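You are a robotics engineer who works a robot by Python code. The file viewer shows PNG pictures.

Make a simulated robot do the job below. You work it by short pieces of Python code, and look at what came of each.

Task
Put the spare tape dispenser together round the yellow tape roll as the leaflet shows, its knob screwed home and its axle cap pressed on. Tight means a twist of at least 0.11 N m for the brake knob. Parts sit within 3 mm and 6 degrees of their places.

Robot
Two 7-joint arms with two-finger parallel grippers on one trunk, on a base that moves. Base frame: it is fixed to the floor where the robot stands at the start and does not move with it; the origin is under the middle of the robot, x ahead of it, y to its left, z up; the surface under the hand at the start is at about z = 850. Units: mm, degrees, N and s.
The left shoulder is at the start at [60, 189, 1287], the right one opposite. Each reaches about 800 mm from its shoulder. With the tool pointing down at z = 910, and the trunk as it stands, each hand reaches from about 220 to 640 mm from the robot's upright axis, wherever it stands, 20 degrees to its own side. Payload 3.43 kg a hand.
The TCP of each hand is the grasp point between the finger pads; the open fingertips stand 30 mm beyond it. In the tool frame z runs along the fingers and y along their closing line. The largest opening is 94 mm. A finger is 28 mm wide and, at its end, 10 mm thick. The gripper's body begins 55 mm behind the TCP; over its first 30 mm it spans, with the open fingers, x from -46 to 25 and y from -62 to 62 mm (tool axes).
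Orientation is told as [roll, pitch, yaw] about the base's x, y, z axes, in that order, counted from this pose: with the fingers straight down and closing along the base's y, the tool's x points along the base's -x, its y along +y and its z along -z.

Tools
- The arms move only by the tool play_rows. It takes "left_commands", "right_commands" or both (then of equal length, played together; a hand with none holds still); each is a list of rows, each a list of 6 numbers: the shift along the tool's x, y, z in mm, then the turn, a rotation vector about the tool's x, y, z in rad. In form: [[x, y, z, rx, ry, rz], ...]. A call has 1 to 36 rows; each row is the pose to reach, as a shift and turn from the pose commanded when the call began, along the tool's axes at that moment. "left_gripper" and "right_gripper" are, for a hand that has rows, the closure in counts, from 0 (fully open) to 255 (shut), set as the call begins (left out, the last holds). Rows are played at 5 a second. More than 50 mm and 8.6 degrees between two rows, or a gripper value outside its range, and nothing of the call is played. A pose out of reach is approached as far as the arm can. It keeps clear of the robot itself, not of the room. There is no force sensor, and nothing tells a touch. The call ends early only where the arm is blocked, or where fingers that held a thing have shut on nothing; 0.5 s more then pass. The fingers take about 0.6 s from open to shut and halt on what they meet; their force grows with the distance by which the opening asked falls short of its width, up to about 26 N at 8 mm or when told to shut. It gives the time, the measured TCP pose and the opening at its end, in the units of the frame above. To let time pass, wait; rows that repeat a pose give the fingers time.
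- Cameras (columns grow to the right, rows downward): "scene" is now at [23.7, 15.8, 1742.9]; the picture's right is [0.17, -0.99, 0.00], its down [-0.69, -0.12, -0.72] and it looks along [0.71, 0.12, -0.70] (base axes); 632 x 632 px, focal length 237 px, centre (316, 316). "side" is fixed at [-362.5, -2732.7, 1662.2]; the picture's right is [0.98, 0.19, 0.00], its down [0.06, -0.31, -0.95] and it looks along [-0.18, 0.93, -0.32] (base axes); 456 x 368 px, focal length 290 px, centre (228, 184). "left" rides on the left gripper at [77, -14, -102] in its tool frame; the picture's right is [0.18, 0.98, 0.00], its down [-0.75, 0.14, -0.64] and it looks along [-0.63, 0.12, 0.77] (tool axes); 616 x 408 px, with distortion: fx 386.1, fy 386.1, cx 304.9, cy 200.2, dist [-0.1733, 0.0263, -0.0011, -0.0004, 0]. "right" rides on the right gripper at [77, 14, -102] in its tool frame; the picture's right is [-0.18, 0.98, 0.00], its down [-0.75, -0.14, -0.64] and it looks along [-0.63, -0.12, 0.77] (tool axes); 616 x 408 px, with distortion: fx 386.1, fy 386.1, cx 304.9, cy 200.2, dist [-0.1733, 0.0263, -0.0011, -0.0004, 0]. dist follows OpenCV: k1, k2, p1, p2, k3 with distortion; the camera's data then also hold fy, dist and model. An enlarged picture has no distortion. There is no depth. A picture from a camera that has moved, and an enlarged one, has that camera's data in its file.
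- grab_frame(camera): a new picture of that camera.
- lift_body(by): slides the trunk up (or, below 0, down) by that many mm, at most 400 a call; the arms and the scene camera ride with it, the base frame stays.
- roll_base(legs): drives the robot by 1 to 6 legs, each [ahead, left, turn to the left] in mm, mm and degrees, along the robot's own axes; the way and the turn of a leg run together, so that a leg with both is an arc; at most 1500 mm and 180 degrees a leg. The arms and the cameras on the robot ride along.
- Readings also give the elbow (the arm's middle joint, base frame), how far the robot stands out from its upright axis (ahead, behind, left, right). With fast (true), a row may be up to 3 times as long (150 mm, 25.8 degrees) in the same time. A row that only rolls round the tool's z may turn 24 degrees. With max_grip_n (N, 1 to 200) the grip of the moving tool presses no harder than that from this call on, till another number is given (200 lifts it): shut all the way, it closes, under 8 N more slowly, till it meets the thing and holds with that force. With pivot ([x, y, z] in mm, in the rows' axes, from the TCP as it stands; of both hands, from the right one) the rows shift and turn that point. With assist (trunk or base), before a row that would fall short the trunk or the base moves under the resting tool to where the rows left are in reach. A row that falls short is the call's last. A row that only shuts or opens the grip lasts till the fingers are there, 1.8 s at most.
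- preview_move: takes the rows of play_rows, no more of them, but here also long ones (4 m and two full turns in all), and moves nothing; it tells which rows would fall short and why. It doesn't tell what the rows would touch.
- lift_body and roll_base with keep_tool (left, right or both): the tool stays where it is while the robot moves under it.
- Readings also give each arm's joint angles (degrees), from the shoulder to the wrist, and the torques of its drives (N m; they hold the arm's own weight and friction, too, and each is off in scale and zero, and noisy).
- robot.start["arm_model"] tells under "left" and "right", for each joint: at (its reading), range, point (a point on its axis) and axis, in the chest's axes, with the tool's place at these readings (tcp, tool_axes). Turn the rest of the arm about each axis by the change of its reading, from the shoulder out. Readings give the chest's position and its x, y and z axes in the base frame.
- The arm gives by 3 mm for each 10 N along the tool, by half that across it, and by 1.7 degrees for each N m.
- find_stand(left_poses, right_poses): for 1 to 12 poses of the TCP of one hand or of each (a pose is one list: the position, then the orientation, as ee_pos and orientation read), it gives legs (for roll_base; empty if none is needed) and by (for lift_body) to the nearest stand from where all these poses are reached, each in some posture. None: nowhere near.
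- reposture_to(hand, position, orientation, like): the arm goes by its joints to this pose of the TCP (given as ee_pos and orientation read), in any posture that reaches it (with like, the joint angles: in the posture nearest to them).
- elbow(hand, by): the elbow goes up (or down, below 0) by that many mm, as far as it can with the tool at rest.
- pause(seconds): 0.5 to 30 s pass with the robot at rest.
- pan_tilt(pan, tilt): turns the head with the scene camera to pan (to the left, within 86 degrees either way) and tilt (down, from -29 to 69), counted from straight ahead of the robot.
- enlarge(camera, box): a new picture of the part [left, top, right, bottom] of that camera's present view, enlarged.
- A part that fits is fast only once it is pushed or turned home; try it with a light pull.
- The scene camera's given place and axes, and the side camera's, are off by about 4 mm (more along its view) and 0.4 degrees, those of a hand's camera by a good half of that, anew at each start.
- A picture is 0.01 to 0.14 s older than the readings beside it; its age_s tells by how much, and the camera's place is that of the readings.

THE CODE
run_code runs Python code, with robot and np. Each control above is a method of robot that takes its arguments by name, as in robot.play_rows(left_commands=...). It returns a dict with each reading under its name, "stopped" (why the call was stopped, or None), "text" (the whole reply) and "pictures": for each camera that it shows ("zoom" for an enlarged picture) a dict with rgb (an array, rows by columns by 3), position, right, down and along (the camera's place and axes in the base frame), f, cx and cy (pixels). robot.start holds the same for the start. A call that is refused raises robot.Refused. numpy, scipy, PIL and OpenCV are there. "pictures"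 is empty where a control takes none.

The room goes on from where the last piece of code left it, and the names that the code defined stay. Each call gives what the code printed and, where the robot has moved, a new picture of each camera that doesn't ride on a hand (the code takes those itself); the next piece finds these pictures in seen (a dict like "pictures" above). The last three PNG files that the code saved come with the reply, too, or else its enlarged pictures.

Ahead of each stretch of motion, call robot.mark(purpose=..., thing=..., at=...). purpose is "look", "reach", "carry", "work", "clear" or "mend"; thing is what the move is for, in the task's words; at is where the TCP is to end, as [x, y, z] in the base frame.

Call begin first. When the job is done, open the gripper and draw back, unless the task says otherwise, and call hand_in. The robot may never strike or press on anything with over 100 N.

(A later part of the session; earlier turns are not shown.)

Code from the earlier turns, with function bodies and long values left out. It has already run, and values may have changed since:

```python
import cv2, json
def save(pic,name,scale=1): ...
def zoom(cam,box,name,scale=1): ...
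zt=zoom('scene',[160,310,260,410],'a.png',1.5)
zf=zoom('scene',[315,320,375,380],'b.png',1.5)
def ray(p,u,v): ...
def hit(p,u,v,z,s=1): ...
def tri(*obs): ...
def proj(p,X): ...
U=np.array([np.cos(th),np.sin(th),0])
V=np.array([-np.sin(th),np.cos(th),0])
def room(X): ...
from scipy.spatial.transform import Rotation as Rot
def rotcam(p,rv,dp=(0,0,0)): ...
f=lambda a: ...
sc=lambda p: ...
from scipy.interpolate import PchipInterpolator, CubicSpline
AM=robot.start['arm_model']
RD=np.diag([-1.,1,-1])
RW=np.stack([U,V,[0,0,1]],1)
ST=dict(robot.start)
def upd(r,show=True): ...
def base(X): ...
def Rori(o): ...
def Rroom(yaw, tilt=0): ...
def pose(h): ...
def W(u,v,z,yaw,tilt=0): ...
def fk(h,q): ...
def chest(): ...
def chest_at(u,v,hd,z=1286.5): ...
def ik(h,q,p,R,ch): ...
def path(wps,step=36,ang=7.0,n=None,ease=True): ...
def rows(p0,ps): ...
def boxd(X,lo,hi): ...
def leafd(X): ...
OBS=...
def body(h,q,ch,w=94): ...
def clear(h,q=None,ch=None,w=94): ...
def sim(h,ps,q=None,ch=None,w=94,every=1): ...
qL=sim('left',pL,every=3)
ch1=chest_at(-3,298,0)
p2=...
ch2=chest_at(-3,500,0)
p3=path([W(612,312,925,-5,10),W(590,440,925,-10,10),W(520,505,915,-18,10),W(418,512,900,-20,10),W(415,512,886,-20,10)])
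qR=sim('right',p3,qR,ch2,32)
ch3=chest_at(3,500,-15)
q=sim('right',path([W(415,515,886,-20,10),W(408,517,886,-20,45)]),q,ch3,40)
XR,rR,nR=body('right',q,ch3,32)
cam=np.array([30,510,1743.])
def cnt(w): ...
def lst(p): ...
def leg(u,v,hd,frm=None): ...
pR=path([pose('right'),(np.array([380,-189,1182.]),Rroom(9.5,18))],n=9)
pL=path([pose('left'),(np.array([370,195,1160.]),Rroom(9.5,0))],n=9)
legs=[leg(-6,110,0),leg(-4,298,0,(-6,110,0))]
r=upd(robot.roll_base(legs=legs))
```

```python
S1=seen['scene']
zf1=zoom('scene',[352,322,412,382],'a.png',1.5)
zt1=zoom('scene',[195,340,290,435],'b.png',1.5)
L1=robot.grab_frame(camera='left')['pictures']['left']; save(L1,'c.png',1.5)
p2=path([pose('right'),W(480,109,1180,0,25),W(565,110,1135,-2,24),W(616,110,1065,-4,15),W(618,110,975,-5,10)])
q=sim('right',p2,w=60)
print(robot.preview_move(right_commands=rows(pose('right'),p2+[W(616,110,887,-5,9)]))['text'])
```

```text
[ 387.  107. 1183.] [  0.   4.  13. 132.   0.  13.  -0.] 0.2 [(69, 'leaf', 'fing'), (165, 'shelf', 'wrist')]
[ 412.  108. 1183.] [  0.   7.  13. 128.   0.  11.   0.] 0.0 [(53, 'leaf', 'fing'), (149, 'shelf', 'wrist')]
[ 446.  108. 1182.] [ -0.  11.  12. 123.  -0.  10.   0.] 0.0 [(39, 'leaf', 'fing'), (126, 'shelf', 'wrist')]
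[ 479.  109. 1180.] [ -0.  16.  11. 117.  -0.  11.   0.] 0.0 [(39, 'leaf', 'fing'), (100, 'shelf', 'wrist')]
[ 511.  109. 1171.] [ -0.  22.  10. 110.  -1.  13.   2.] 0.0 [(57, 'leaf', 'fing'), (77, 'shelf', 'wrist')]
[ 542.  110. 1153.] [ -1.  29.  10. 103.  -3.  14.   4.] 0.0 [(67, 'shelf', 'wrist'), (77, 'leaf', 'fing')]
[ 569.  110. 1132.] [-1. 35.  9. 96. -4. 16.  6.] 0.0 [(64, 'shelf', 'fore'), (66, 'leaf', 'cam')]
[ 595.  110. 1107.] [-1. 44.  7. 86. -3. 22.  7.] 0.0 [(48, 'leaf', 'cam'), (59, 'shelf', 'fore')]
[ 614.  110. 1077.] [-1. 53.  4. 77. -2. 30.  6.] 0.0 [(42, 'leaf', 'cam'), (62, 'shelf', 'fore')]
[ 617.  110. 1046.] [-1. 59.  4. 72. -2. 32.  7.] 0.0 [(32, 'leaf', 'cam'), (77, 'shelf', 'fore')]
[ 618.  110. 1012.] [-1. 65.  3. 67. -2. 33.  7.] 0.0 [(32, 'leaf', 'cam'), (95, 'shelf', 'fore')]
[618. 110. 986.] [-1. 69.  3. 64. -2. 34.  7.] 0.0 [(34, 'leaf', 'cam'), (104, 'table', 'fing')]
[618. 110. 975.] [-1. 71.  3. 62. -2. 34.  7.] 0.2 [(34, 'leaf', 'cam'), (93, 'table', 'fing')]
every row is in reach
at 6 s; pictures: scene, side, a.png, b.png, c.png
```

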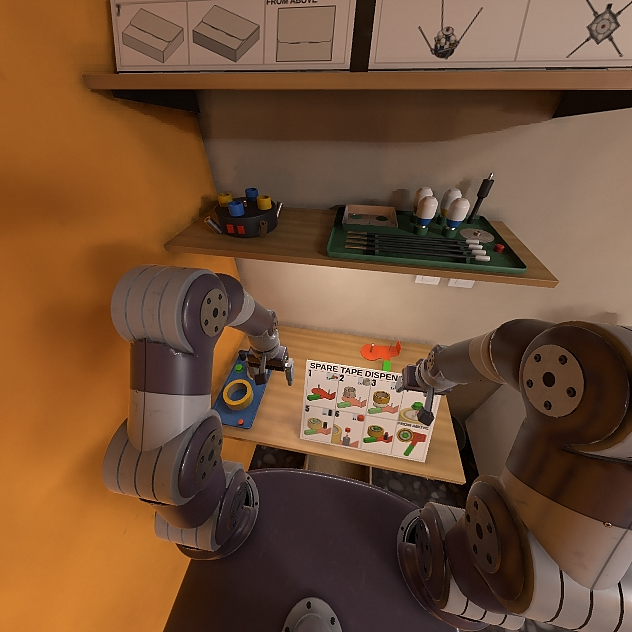

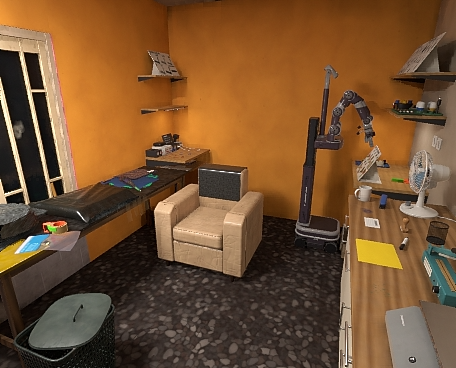

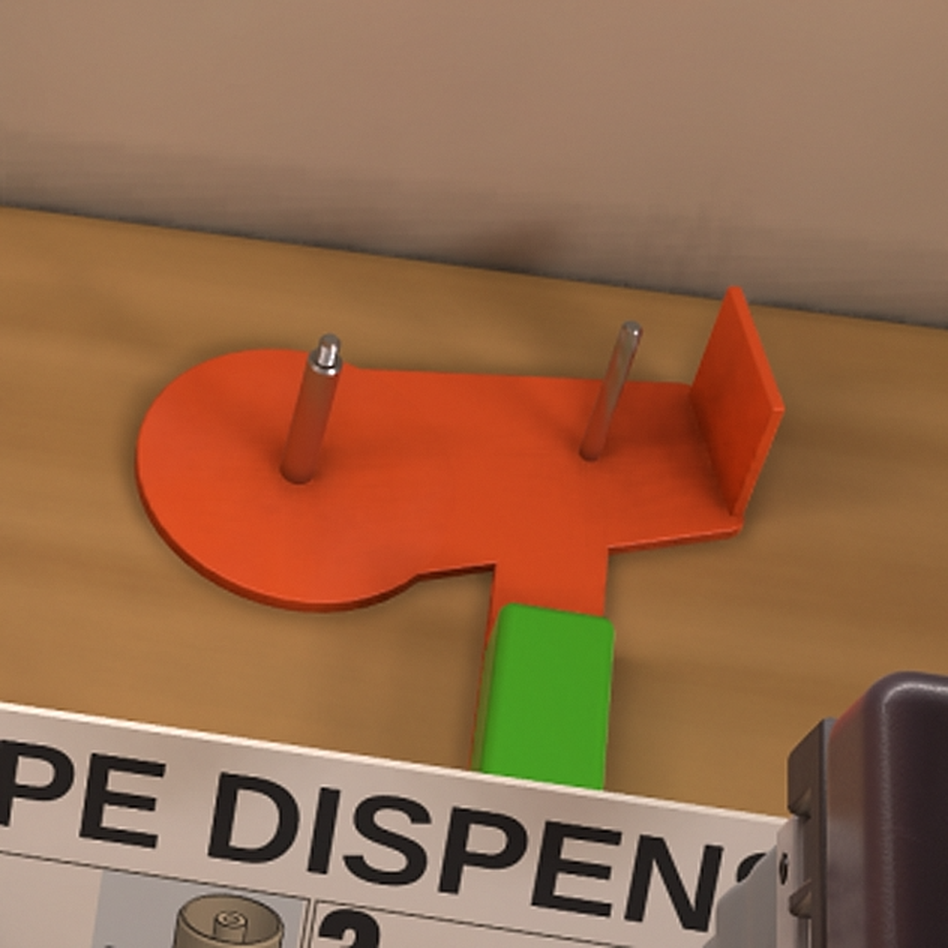

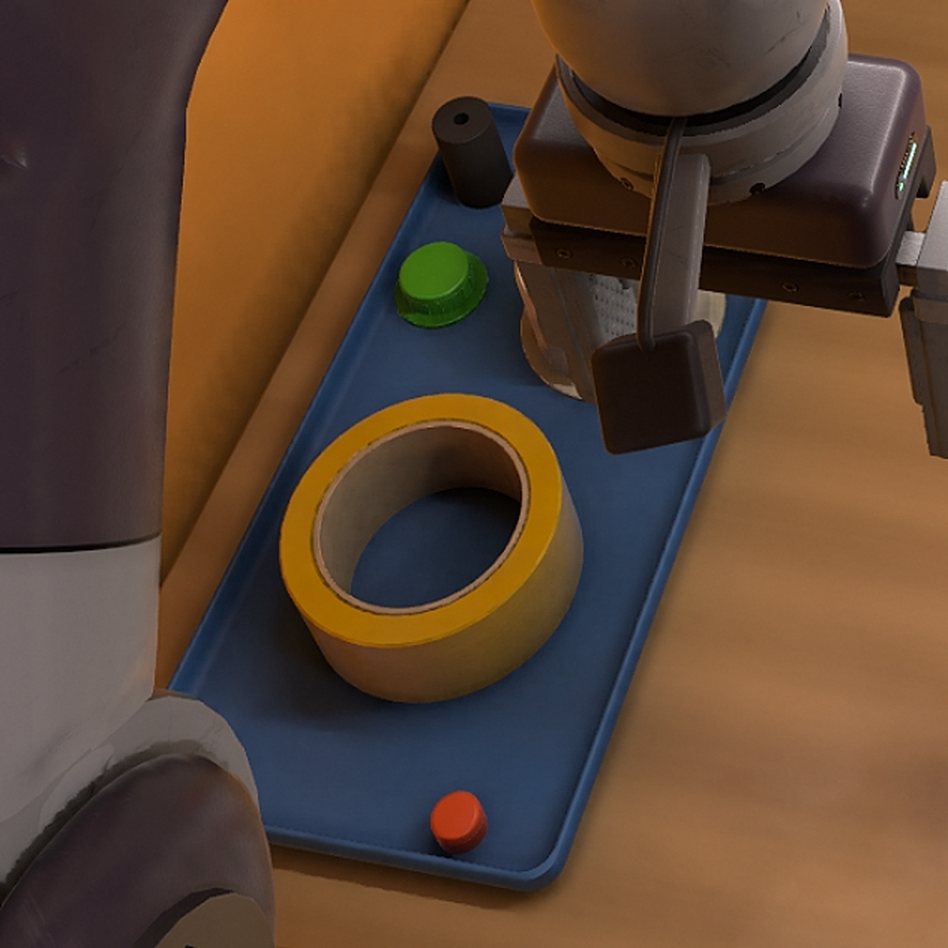

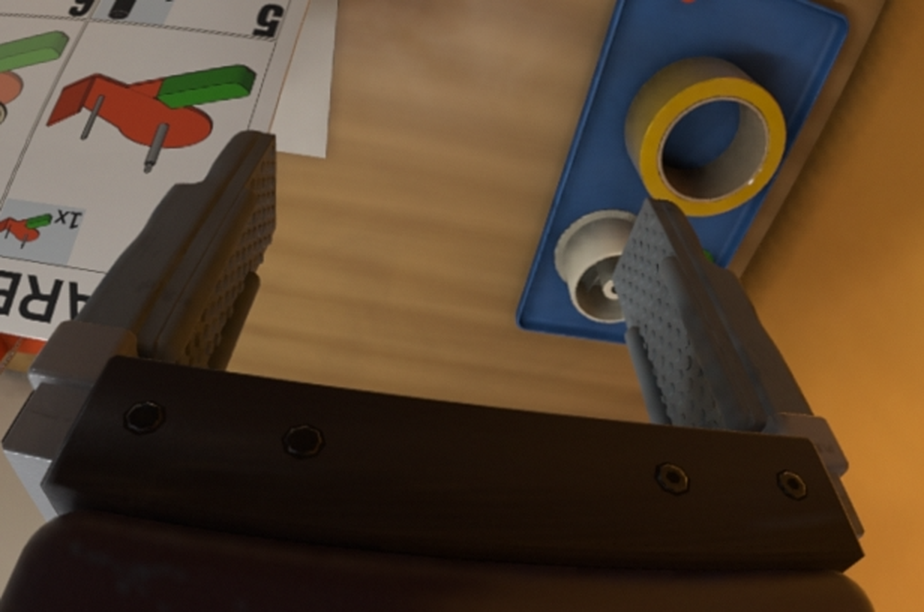

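```python
for n_,o in [('spindle top',((zf,316,250,1.5),(zf1,329,340,1.5))),('axle top',((zf,619,276,1.5),(zf1,631,327,1.5))),('spindle base',((zf,306,383,1.5),(zf1,298,471,1.5))),('roller',((zt,510,173,1.5),(zt1,460,119,1.5))),('knob',((zt,465,297,1.5),(zt1,434,269,1.5))),('cap',((zt,339,733,1.5),(zt1,456,816,1.5)))]:
    X,e=tri(*o); print(n_,e,room(X))
for u,v in [(503,604),(614,620),(480,768),(603,788)]: print(room(hit(zf1,u,v,877,1.5)))
print('left wall',room(hit(zt1,468,0,850,1.5)),room(hit(zt1,165,590,850,1.5)),room(hit(L1,885,0,850,1.5)),room(hit(L1,745,275,850,1.5)))
upd(robot.play_rows(right_commands=rows(pose('right'),p2)))
print(clear('right',w=60))
R1=robot.grab_frame(camera='right')['pictures']['right']; save(R1,'a.png',1.5)
zs4=zoom('side',[345,115,430,190],'c.png',2.5)
```

```text
spindle top [0.4, 0.4] [737.87 176.32 909.91]
axle top [0.4, 0.4] [760.33  90.27 906.7 ]
spindle base [0.6, 0.6] [736.53 175.57 850.57]
roller [0.4, 0.4] [601.93 750.03 895.2 ]
knob [0.6, 0.6] [544.07 745.25 863.93]
cap [0.4, 0.4] [324.56 644.33 860.88]
[679.17 123.04 877.  ]
[678.97  92.85 877.  ]
[623.97 130.86 877.  ]
[623.25  98.64 877.  ]
left wall [702.74 798.07 850.  ] [392.78 797.39 850.  ] [289.19 795.05 850.  ] [547.48 798.5  850.  ]
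stopped: None t 8.9
left room [ 366.7   491.56 1160.9 ] ori [-0.1, 0.1, -9.6] w 93.9 q [0.9, 8.1, 18.5, 119.1, 0.1, 34.3, -1.1] tq [-0.22, -7.49, -8.49, -5.03, 0.1, 0.02, 0.04]
right room [619.88 109.21 973.5 ] ori [0.2, -10.0, -14.4] w 60.1 q [-0.4, 69.9, 4.8, 61.8, -1.3, 33.5, 6.3] tq [0.15, -16.47, -9.85, -3.45, 0.07, -0.36, -0.01]
base [ -0.95 295.29] 0.09999999999999964 chest z 1285.2
[(34, 'leaf', 'cam'), (91, 'table', 'fing')]
at 9 s; pictures: scene, side, a.png, c.png
```

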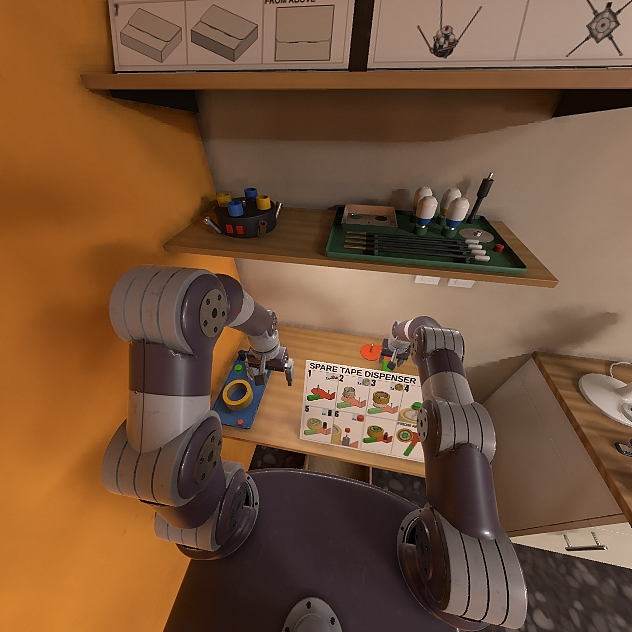

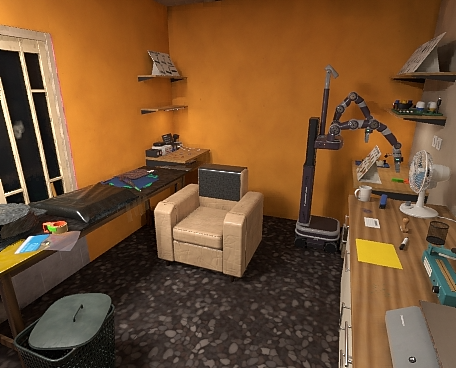

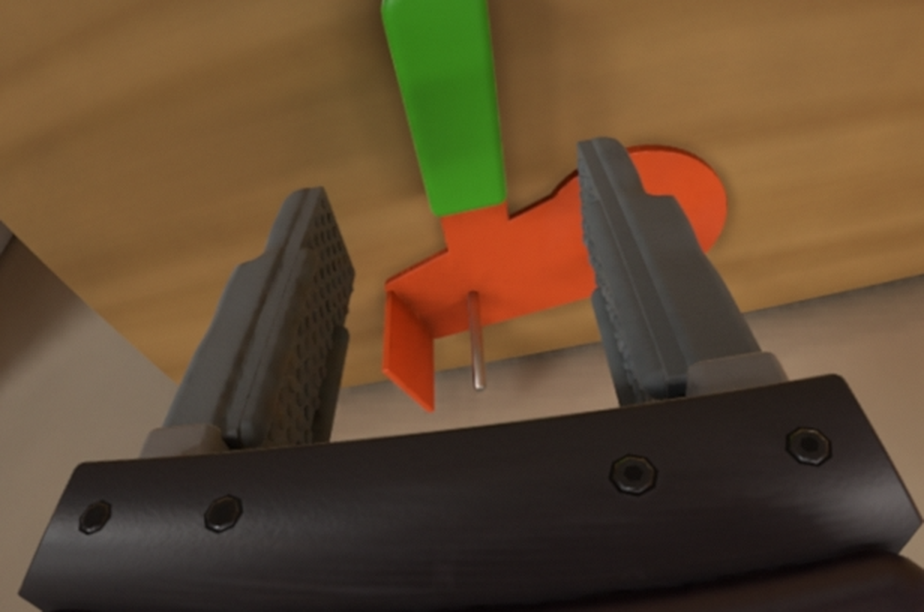

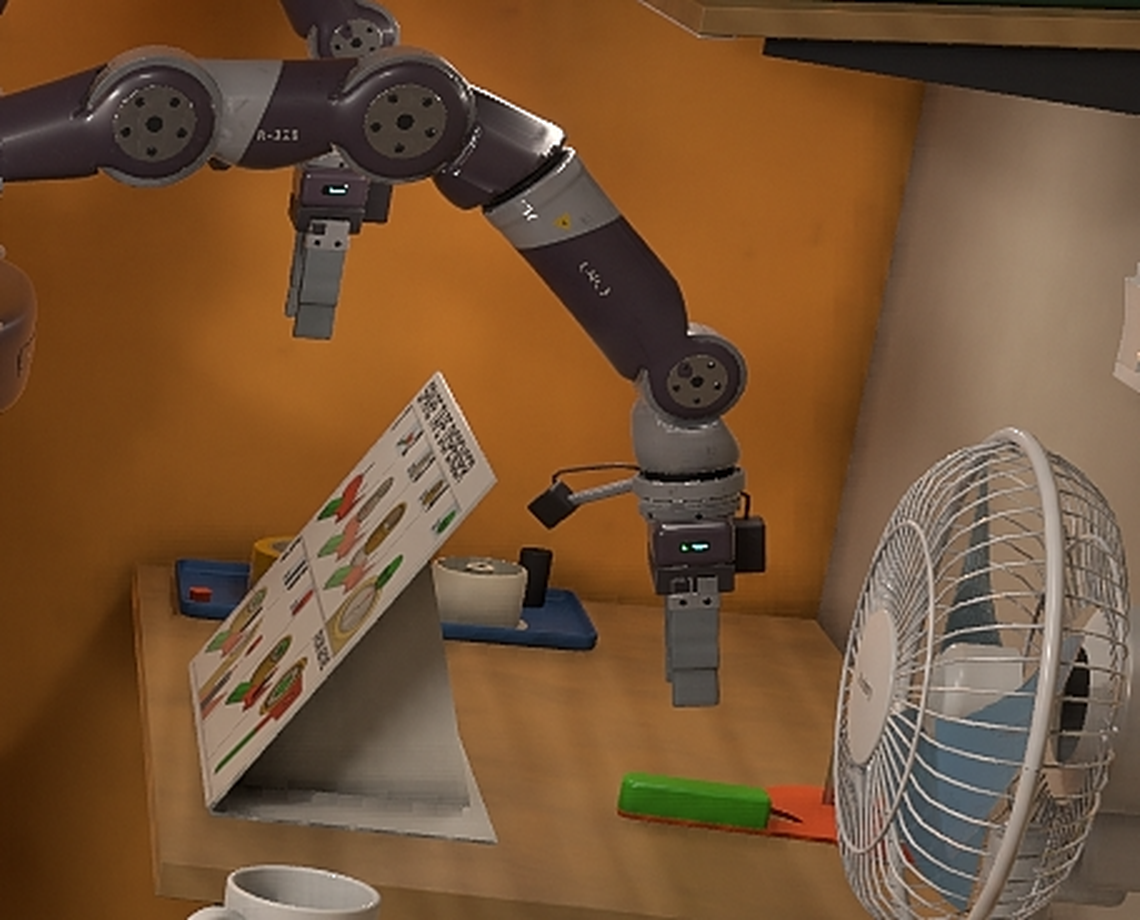

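```python
for n_,o in [('axle top',((zf,619,276,1.5),(zf1,631,327,1.5),(R1,480,387,1.5))),('neck L',((zf,468,491,1.5),(zf1,495,563,1.5),(R1,509,220,1.5))),('neck R',((zf,585,492,1.5),(zf1,609,547,1.5),(R1,447,251,1.5))),('wall top',((zf,744,255,1.5),(zf1,735,288,1.5),(R1,431,410,1.5)))]:
    X,e=tri(*o); print(n_,e,room(X))
for u,v in [(432,212),(505,203),(386,20),(488,10)]: print(room(hit(R1,u,v,872,1.5)))
q=sim('right',path([pose('right'),W(622,112,887,-5,10)]),w=60)
```

```text
axle top [0.9, 4.7, 4.3] [747.28  89.5  922.02]
neck L [2.1, 3.6, 5.2] [709.05 116.86 857.3 ]
neck R [1.4, 4.7, 4.7] [713.4   85.13 865.37]
wall top [1.0, 4.4, 3.6] [772.92  57.76 915.12]
[684.62  82.5  872.  ]
[688.86 113.67 872.  ]
[599.49  92.79 872.  ]
[605.71 125.92 872.  ]
[620. 109. 965.] [-1. 72.  5. 60. -1. 33.  7.] 0.1 [(36, 'leaf', 'cam'), (82, 'table', 'fing')]
[621. 110. 944.] [-1. 75.  4. 58. -2. 33.  7.] 0.0 [(36, 'leaf', 'cam'), (62, 'table', 'fing')]
[621. 111. 916.] [-1. 80.  4. 54. -2. 32.  7.] 0.0 [(34, 'table', 'fing'), (36, 'leaf', 'cam')]
[622. 112. 896.] [-1. 84.  3. 50. -2. 32.  7.] 0.0 [(13, 'table', 'fing'), (33, 'leaf', 'cam')]
[622. 112. 887.] [-1. 86.  3. 49. -2. 33.  8.] 0.1 [(5, 'table', 'fing'), (29, 'leaf', 'fore')]
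at 9 s; pictures: none, as the robot has not moved
```

```python
def intool(p,ps):
    q=dict(p); q['position']=ps[1].T@(np.array(p['position'])-ps[0])
    for k in('right','down','along'): q[k]=ps[1].T@np.array(p[k])
    return q
np.set_printoptions(precision=3,suppress=True)
R1t=intool(R1,pose('right')); print({k:R1t[k] for k in('position','right','down','along')})
np.set_printoptions(precision=2,suppress=True)
for u,v in [(323,187),(579,143),(355,272)]: print(hit(R1t,u,v,30,1.5))
def hitx(p,u,v,x,s=1):
    o,d=ray(p,u/s,v/s); return o+d*(x-o[0])/d[0]
for u,v in [(95,517),(224,513),(633,474),(808,445)]: print(hitx(R1t,u,v,25,1.5))
L2=robot.grab_frame(camera='left')['pictures']['left'];L2t=intool(L2,pose('left')); print({k:L2t[k] for k in('position','right','down','along')})
for u,v in [(276,136),(647,198),(276,228),(613,275)]: print(hit(L2t,u,v,30,1.5))
for u,v in [(144,417),(303,440),(672,478),(792,484)]: print(hitx(L2t,u,v,25,1.5))
LA=zoom('left',[90,70,290,260],'a.png',2); LB=zoom('left',[370,115,570,305],'b.png',2); poseLAB=pose('left')
print(robot.grab_frame(camera='left').keys())
```

```text
{'position': array([  77.457,   13.464, -102.664]), 'right': array([-0.185,  0.983,  0.001]), 'down': array([-0.754, -0.141, -0.642]), 'along': array([-0.631, -0.12 ,  0.767])}
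[ 12.53 -34.47  30.  ]
[12.65 31.76 30.  ]
[-15.79 -34.28  30.  ]
[ 25.   -42.02 -70.72]
[ 25.   -23.36 -70.61]
[ 25.    21.72 -70.4 ]
[ 25.    40.33 -70.26]
{'position': array([  76.73,  -15.86, -101.14]), 'right': array([0.19, 0.98, 0.  ]), 'down': array([-0.75,  0.14, -0.64]), 'along': array([-0.63,  0.12,  0.77])}
[ 11.7  -49.04  30.  ]
[12.15 46.9  30.  ]
[-15.63 -48.98  30.  ]
[-13.93  46.81  30.  ]
[ 25.   -39.83 -65.23]
[ 25.   -22.69 -65.08]
[ 25.    19.27 -65.07]
[ 25.    36.62 -64.97]
dict_keys(['stopped', 'text', 'taken', 'pictures'])
at 9 s; pictures: a.png, b.png
```

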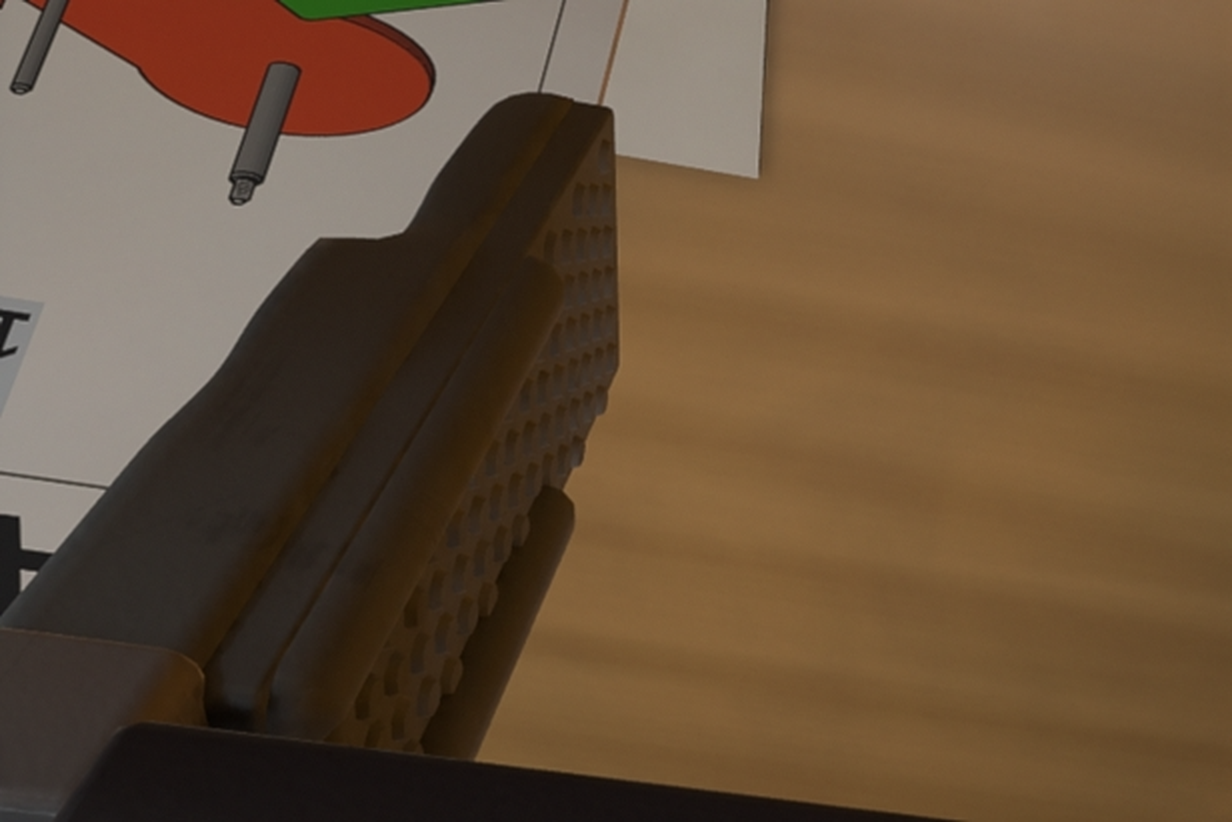

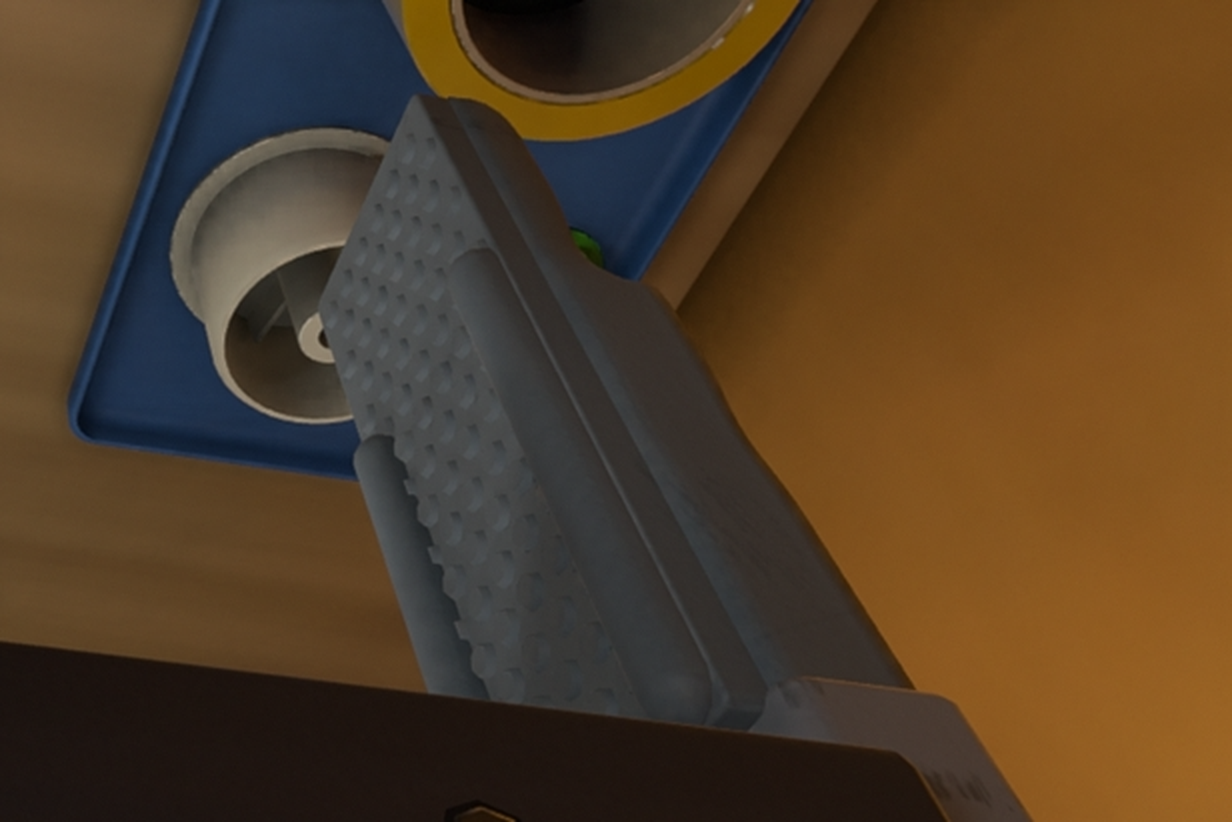

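```python
robot.mark(purpose='reach',thing='dispenser frame (handle)',at=lst(base([622,108,887])))
upd(robot.play_rows(right_commands=rows(pose('right'),path([pose('right'),W(622,108,887,-7.5,10)]))))
upd(robot.play_rows(right_commands=[[0]*6],right_gripper=255))
R2=robot.grab_frame(camera='right')['pictures']['right']; save(R2,'a.png',1.5)
if 25<ST['right_gripper_width']<36:
    robot.mark(purpose='carry',thing='dispenser frame',at=lst(base([415,515,887])))
    p0=pose('right')
    upd(robot.play_rows(right_commands=rows(p0,path([p0,(p0[0]+[0,0,30],p0[1])],n=4))))
    R3=robot.grab_frame(camera='right')['pictures']['right']; save(R3,'b.png',1.5)
zs4=zoom('side',[345,115,430,190],'c.png',2.5)
```

```text
stopped: None t 10.3
left room [ 366.91  491.5  1160.9 ] ori [-0.1, 0.1, -9.6] w 93.9 q [0.9, 8.1, 18.5, 119.1, 0.1, 34.3, -1.1] tq [-0.2, -7.68, -8.39, -4.92, 0.06, -0.04, -0.04]
right room [621.79 106.89 887.1 ] ori [-0.1, -10.1, -17.0] w 60.1 q [-0.5, 85.4, 3.5, 48.8, -2.9, 32.2, 10.2] tq [-0.32, -16.43, -9.45, -3.24, 0.01, -0.35, 0.04]
base [ -0.95 295.29] 0.09999999999999964 chest z 1285.2
stopped: None t 11.2
left room [ 366.91  491.5  1160.9 ] ori [-0.1, 0.1, -9.6] w 93.9 q [0.9, 8.1, 18.5, 119.1, 0.1, 34.3, -1.1] tq [-0.08, -8.14, -8.35, -4.42, 0.08, -0.07, 0.0]
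right room [622.11 106.74 886.7 ] ori [-0.1, -10.0, -16.9] w 32.5 q [-0.5, 85.6, 3.4, 48.6, -2.7, 32.4, 9.9] tq [0.18, -15.97, -9.83, -3.84, 0.06, -0.14, 0.03]
base [ -0.95 295.29] 0.09999999999999964 chest z 1285.2
stopped: None t 12.3
left room [ 367.03  491.42 1160.9 ] ori [-0.1, 0.1, -9.6] w 93.9 q [0.9, 8.1, 18.5, 119.1, 0.1, 34.3, -1.1] tq [-0.43, -7.65, -8.28, -4.6, 0.1, -0.07, -0.05]
right room [621.16 108.2  917.6 ] ori [-0.2, -9.7, -16.8] w 32.5 q [-0.5, 79.7, 4.4, 53.2, -2.8, 32.9, 10.1] tq [0.06, -16.77, -10.62, -4.26, 0.14, -0.39, -0.02]
base [ -0.95 295.29] 0.09999999999999964 chest z 1285.2
at 12 s; pictures: scene, side, a.png, b.png, c.png
```

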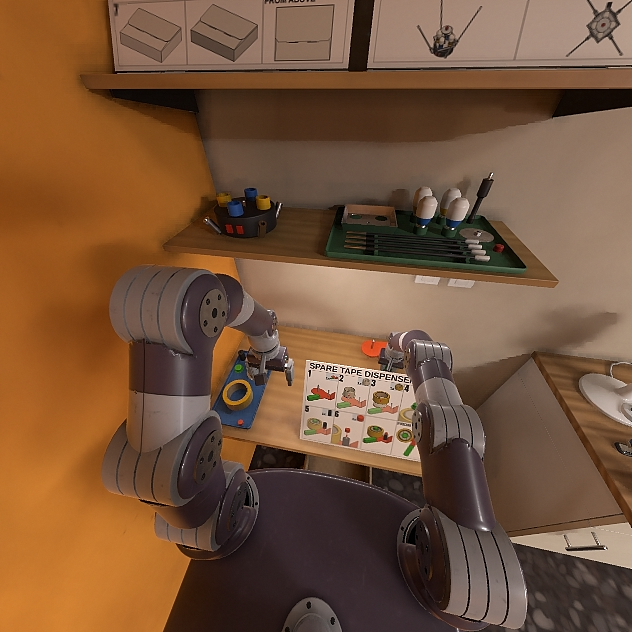

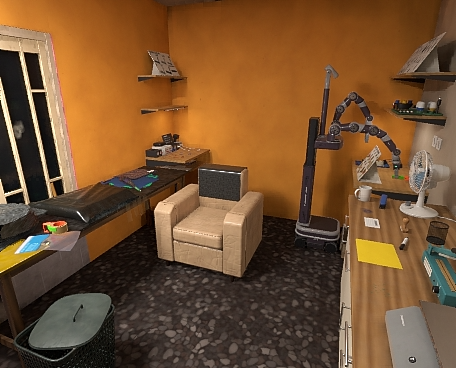

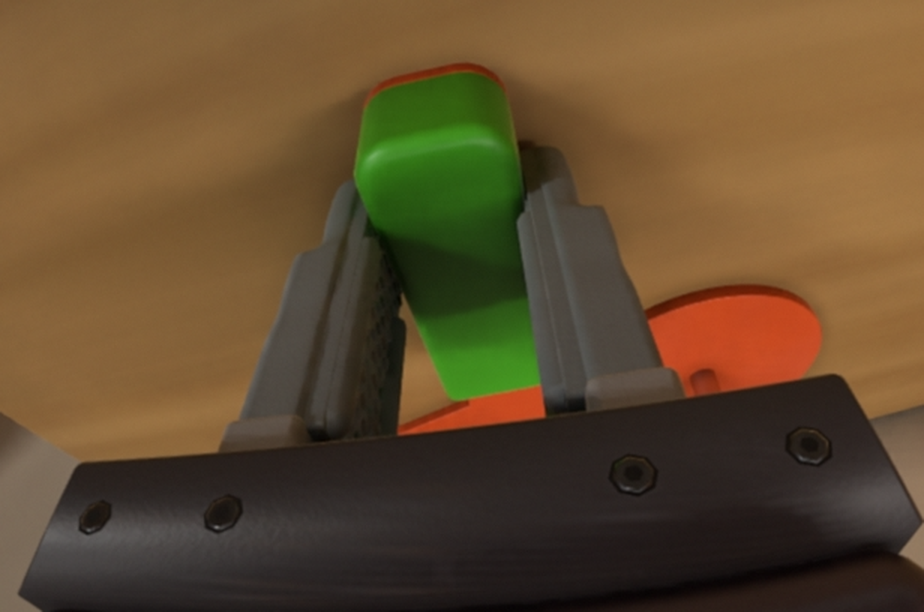

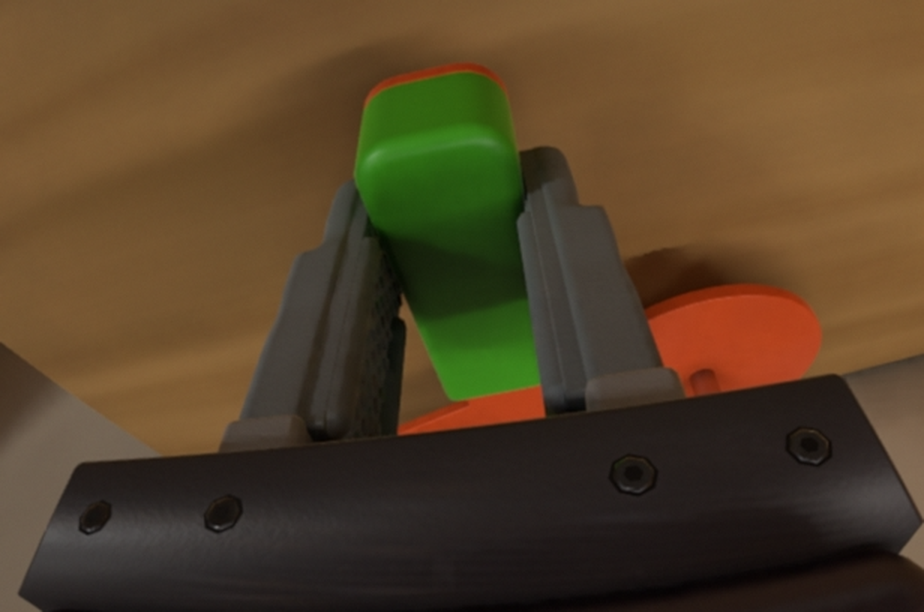

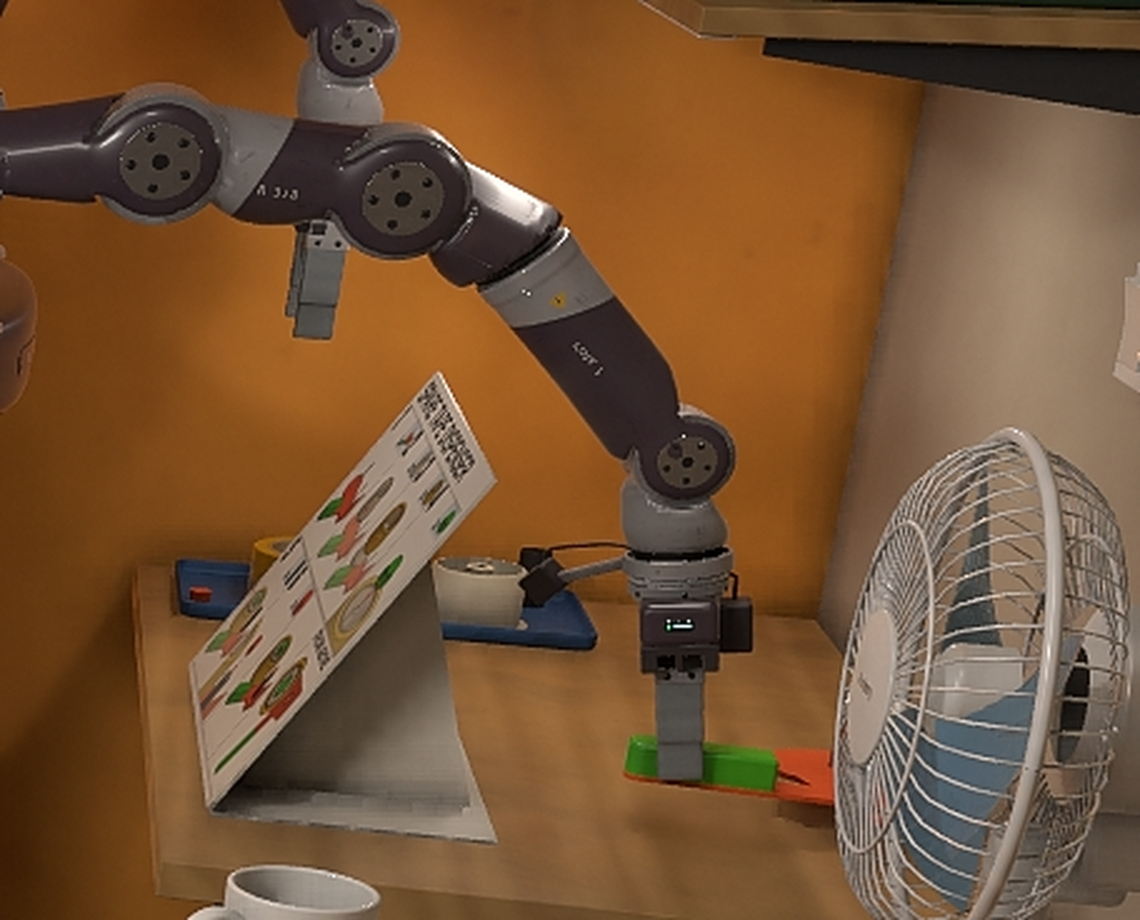

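```python
print('tray edge',room(hit(L1,516,320,860,1.5)),room(hit(L1,615,0,860,1.5)),'foot',room(hit(L1,326,157,851,1.5)),room(hit(L1,338,0,851,1.5)))
l=leg(-2,500,0.0); print(l)
r=upd(robot.roll_base(legs=[l]))
p3=path([pose('right'),W(604,430,922,-11,10),W(530,490,918,-17,10),W(428,499,905,-18,10)])
q=sim('right',p3,w=32)
print(robot.preview_move(right_commands=rows(pose('right'),p3))['text'])
L3=robot.grab_frame(camera='left')['pictures']['left']; save(L3,'a.png',1.5); poseL3=pose('left')
```

```text
tray edge [632.83 596.89 860.  ] [346.73 593.63 860.  ] foot [503.22 412.76 851.  ] [383.75 412.98 851.  ]
[-0.8709384942516738, 204.70796411827004, -0.09999999999999964]
stopped: None t 14.5
left room [ 365.79  693.89 1162.4 ] ori [-0.1, 0.1, -9.6] w 93.9 q [1.0, 8.1, 18.5, 119.1, 0.2, 34.3, -1.1] tq [-0.38, -8.19, -8.3, -4.58, 0.1, -0.07, 0.02]
right room [619.5  312.03 917.4 ] ori [0.0, -9.9, -16.9] w 32.5 q [-0.5, 79.4, 4.7, 53.6, -2.7, 32.4, 10.1] tq [0.25, -17.47, -10.41, -3.91, 0.16, -0.49, -0.03]
base [ -1.83 501.68] -0.09999999999999964 chest z 1286.9
[619. 324. 918.] [-2. 79.  5. 54. -3. 32. 12.] 0.2 [(34, 'leaf', 'cam'), (36, 'table', 'fing')]
[616. 351. 920.] [-5. 79.  5. 54. -4. 32. 16.] 0.0 [(32, 'leaf', 'cam'), (37, 'table', 'fing')]
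[611. 387. 921.] [-9. 78.  5. 55. -6. 32. 23.] 0.0 [(28, 'leaf', 'cam'), (39, 'table', 'fing')]
[606. 419. 922.] [-13.  79.   5.  54.  -7.  33.  29.] 0.0 [(34, 'leaf', 'cam'), (39, 'table', 'fing')]
[595. 448. 922.] [-16.  78.   6.  55.  -9.  33.  35.] 0.0 [(39, 'table', 'fing'), (44, 'leaf', 'fore')]
[566. 473. 920.] [-20.  73.   9.  61. -12.  29.  45.] 0.0 [(38, 'table', 'fing'), (44, 'leaf', 'fore')]
[532. 489. 918.] [-23.  68.  13.  68. -16.  24.  55.] 0.0 [(24, 'leaf', 'body'), (36, 'table', 'fing')]
[501. 497. 915.] [-26.  64.  17.  73. -21.  19.  63.] 0.0 [(29, 'leaf', 'body'), (33, 'table', 'fing')]
[466. 501. 911.] [-28.  59.  23.  78. -29.  15.  74.] 0.1 [(18, 'leaf', 'body'), (28, 'table', 'fing')]
[440. 501. 907.] [-30.  55.  30.  79. -38.  12.  85.] 0.0 [(11, 'leaf', 'body'), (24, 'table', 'fing')]
[428. 499. 905.] [-31.  52.  34.  79. -43.  11.  90.] 0.0 [(9, 'leaf', 'body'), (23, 'table', 'fing')]
every row is in reach
at 15 s; pictures: scene, side, a.png
```

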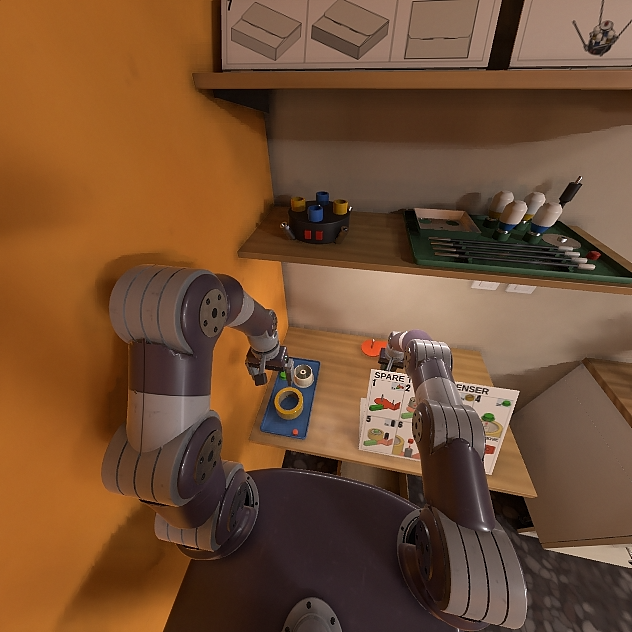

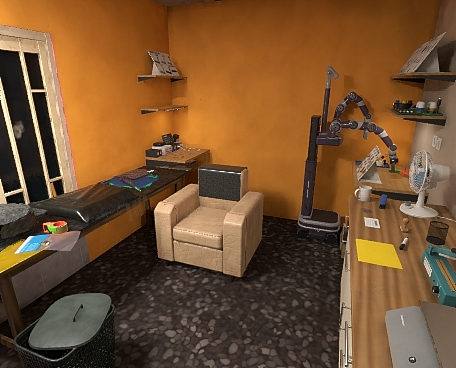

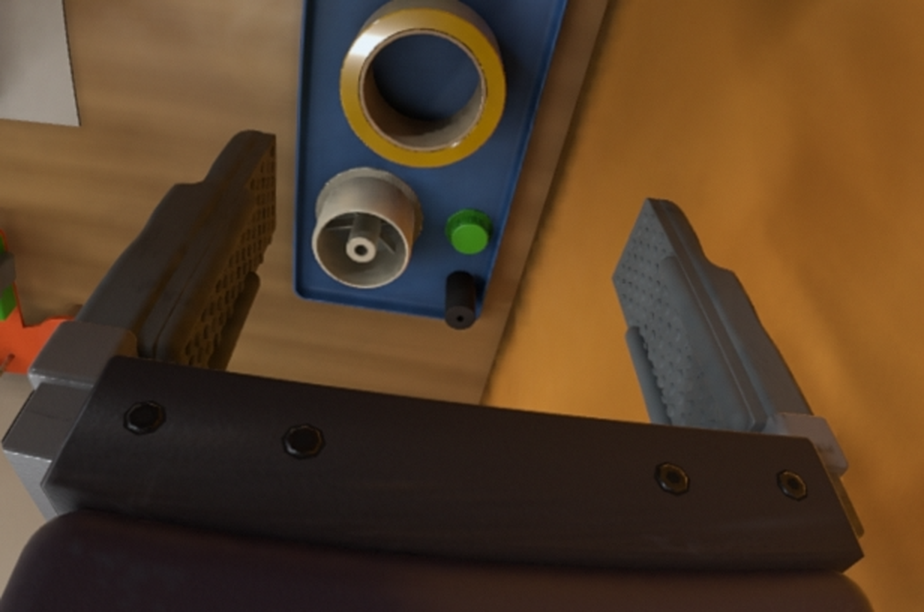

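```python
L3z=zoom('left',[170,95,370,228],'t.png',2)
L3y=zoom('left',[180,0,380,132],'t2.png',2)
upd(robot.play_rows(right_commands=rows(pose('right'),p3)))
l=leg(2,502,-15); print(l)
r=upd(robot.roll_base(legs=[l],keep_tool='right'))
R4=robot.grab_frame(camera='right')['pictures']['right']; save(R4,'a.png',1.5)
```

```text
stopped: None t 17.9
left room [ 365.86  694.1  1162.3 ] ori [-0.1, 0.1, -9.6] w 93.9 q [0.9, 8.2, 18.4, 119.0, 0.1, 34.3, -1.1] tq [0.15, -8.21, -8.54, -4.47, 0.13, -0.1, -0.02]
right room [428.72 499.   904.8 ] ori [-0.1, -10.3, -27.5] w 32.5 q [-30.6, 50.6, 37.0, 76.7, -41.2, 11.7, 88.8] tq [-0.06, -13.7, -7.83, -1.76, -0.07, -0.08, 0.06]
base [ -1.81 501.58] -0.1999999999999993 chest z 1286.0
[3.730813505360407, 0.9224677707409104, -14.800000000000002]
stopped: None t 20.1
left room [ 400.6   611.91 1160.9 ] ori [-0.1, 0.1, -22.1] w 93.9 q [0.9, 8.2, 18.4, 119.0, 0.1, 34.3, -1.0] tq [-0.03, -7.79, -8.54, -4.89, 0.16, -0.04, -0.02]
right room [428.72 498.39 904.4 ] ori [-0.1, -10.3, -27.8] w 32.5 q [-41.3, 59.4, 25.3, 74.3, -29.0, 15.9, 74.6] tq [0.19, -14.88, -8.72, -2.14, 0.0, -0.28, -0.01]
base [  2.17 500.83] -12.5 chest z 1285.6
at 20 s; pictures: scene, side, t.png, t2.png, a.png
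```

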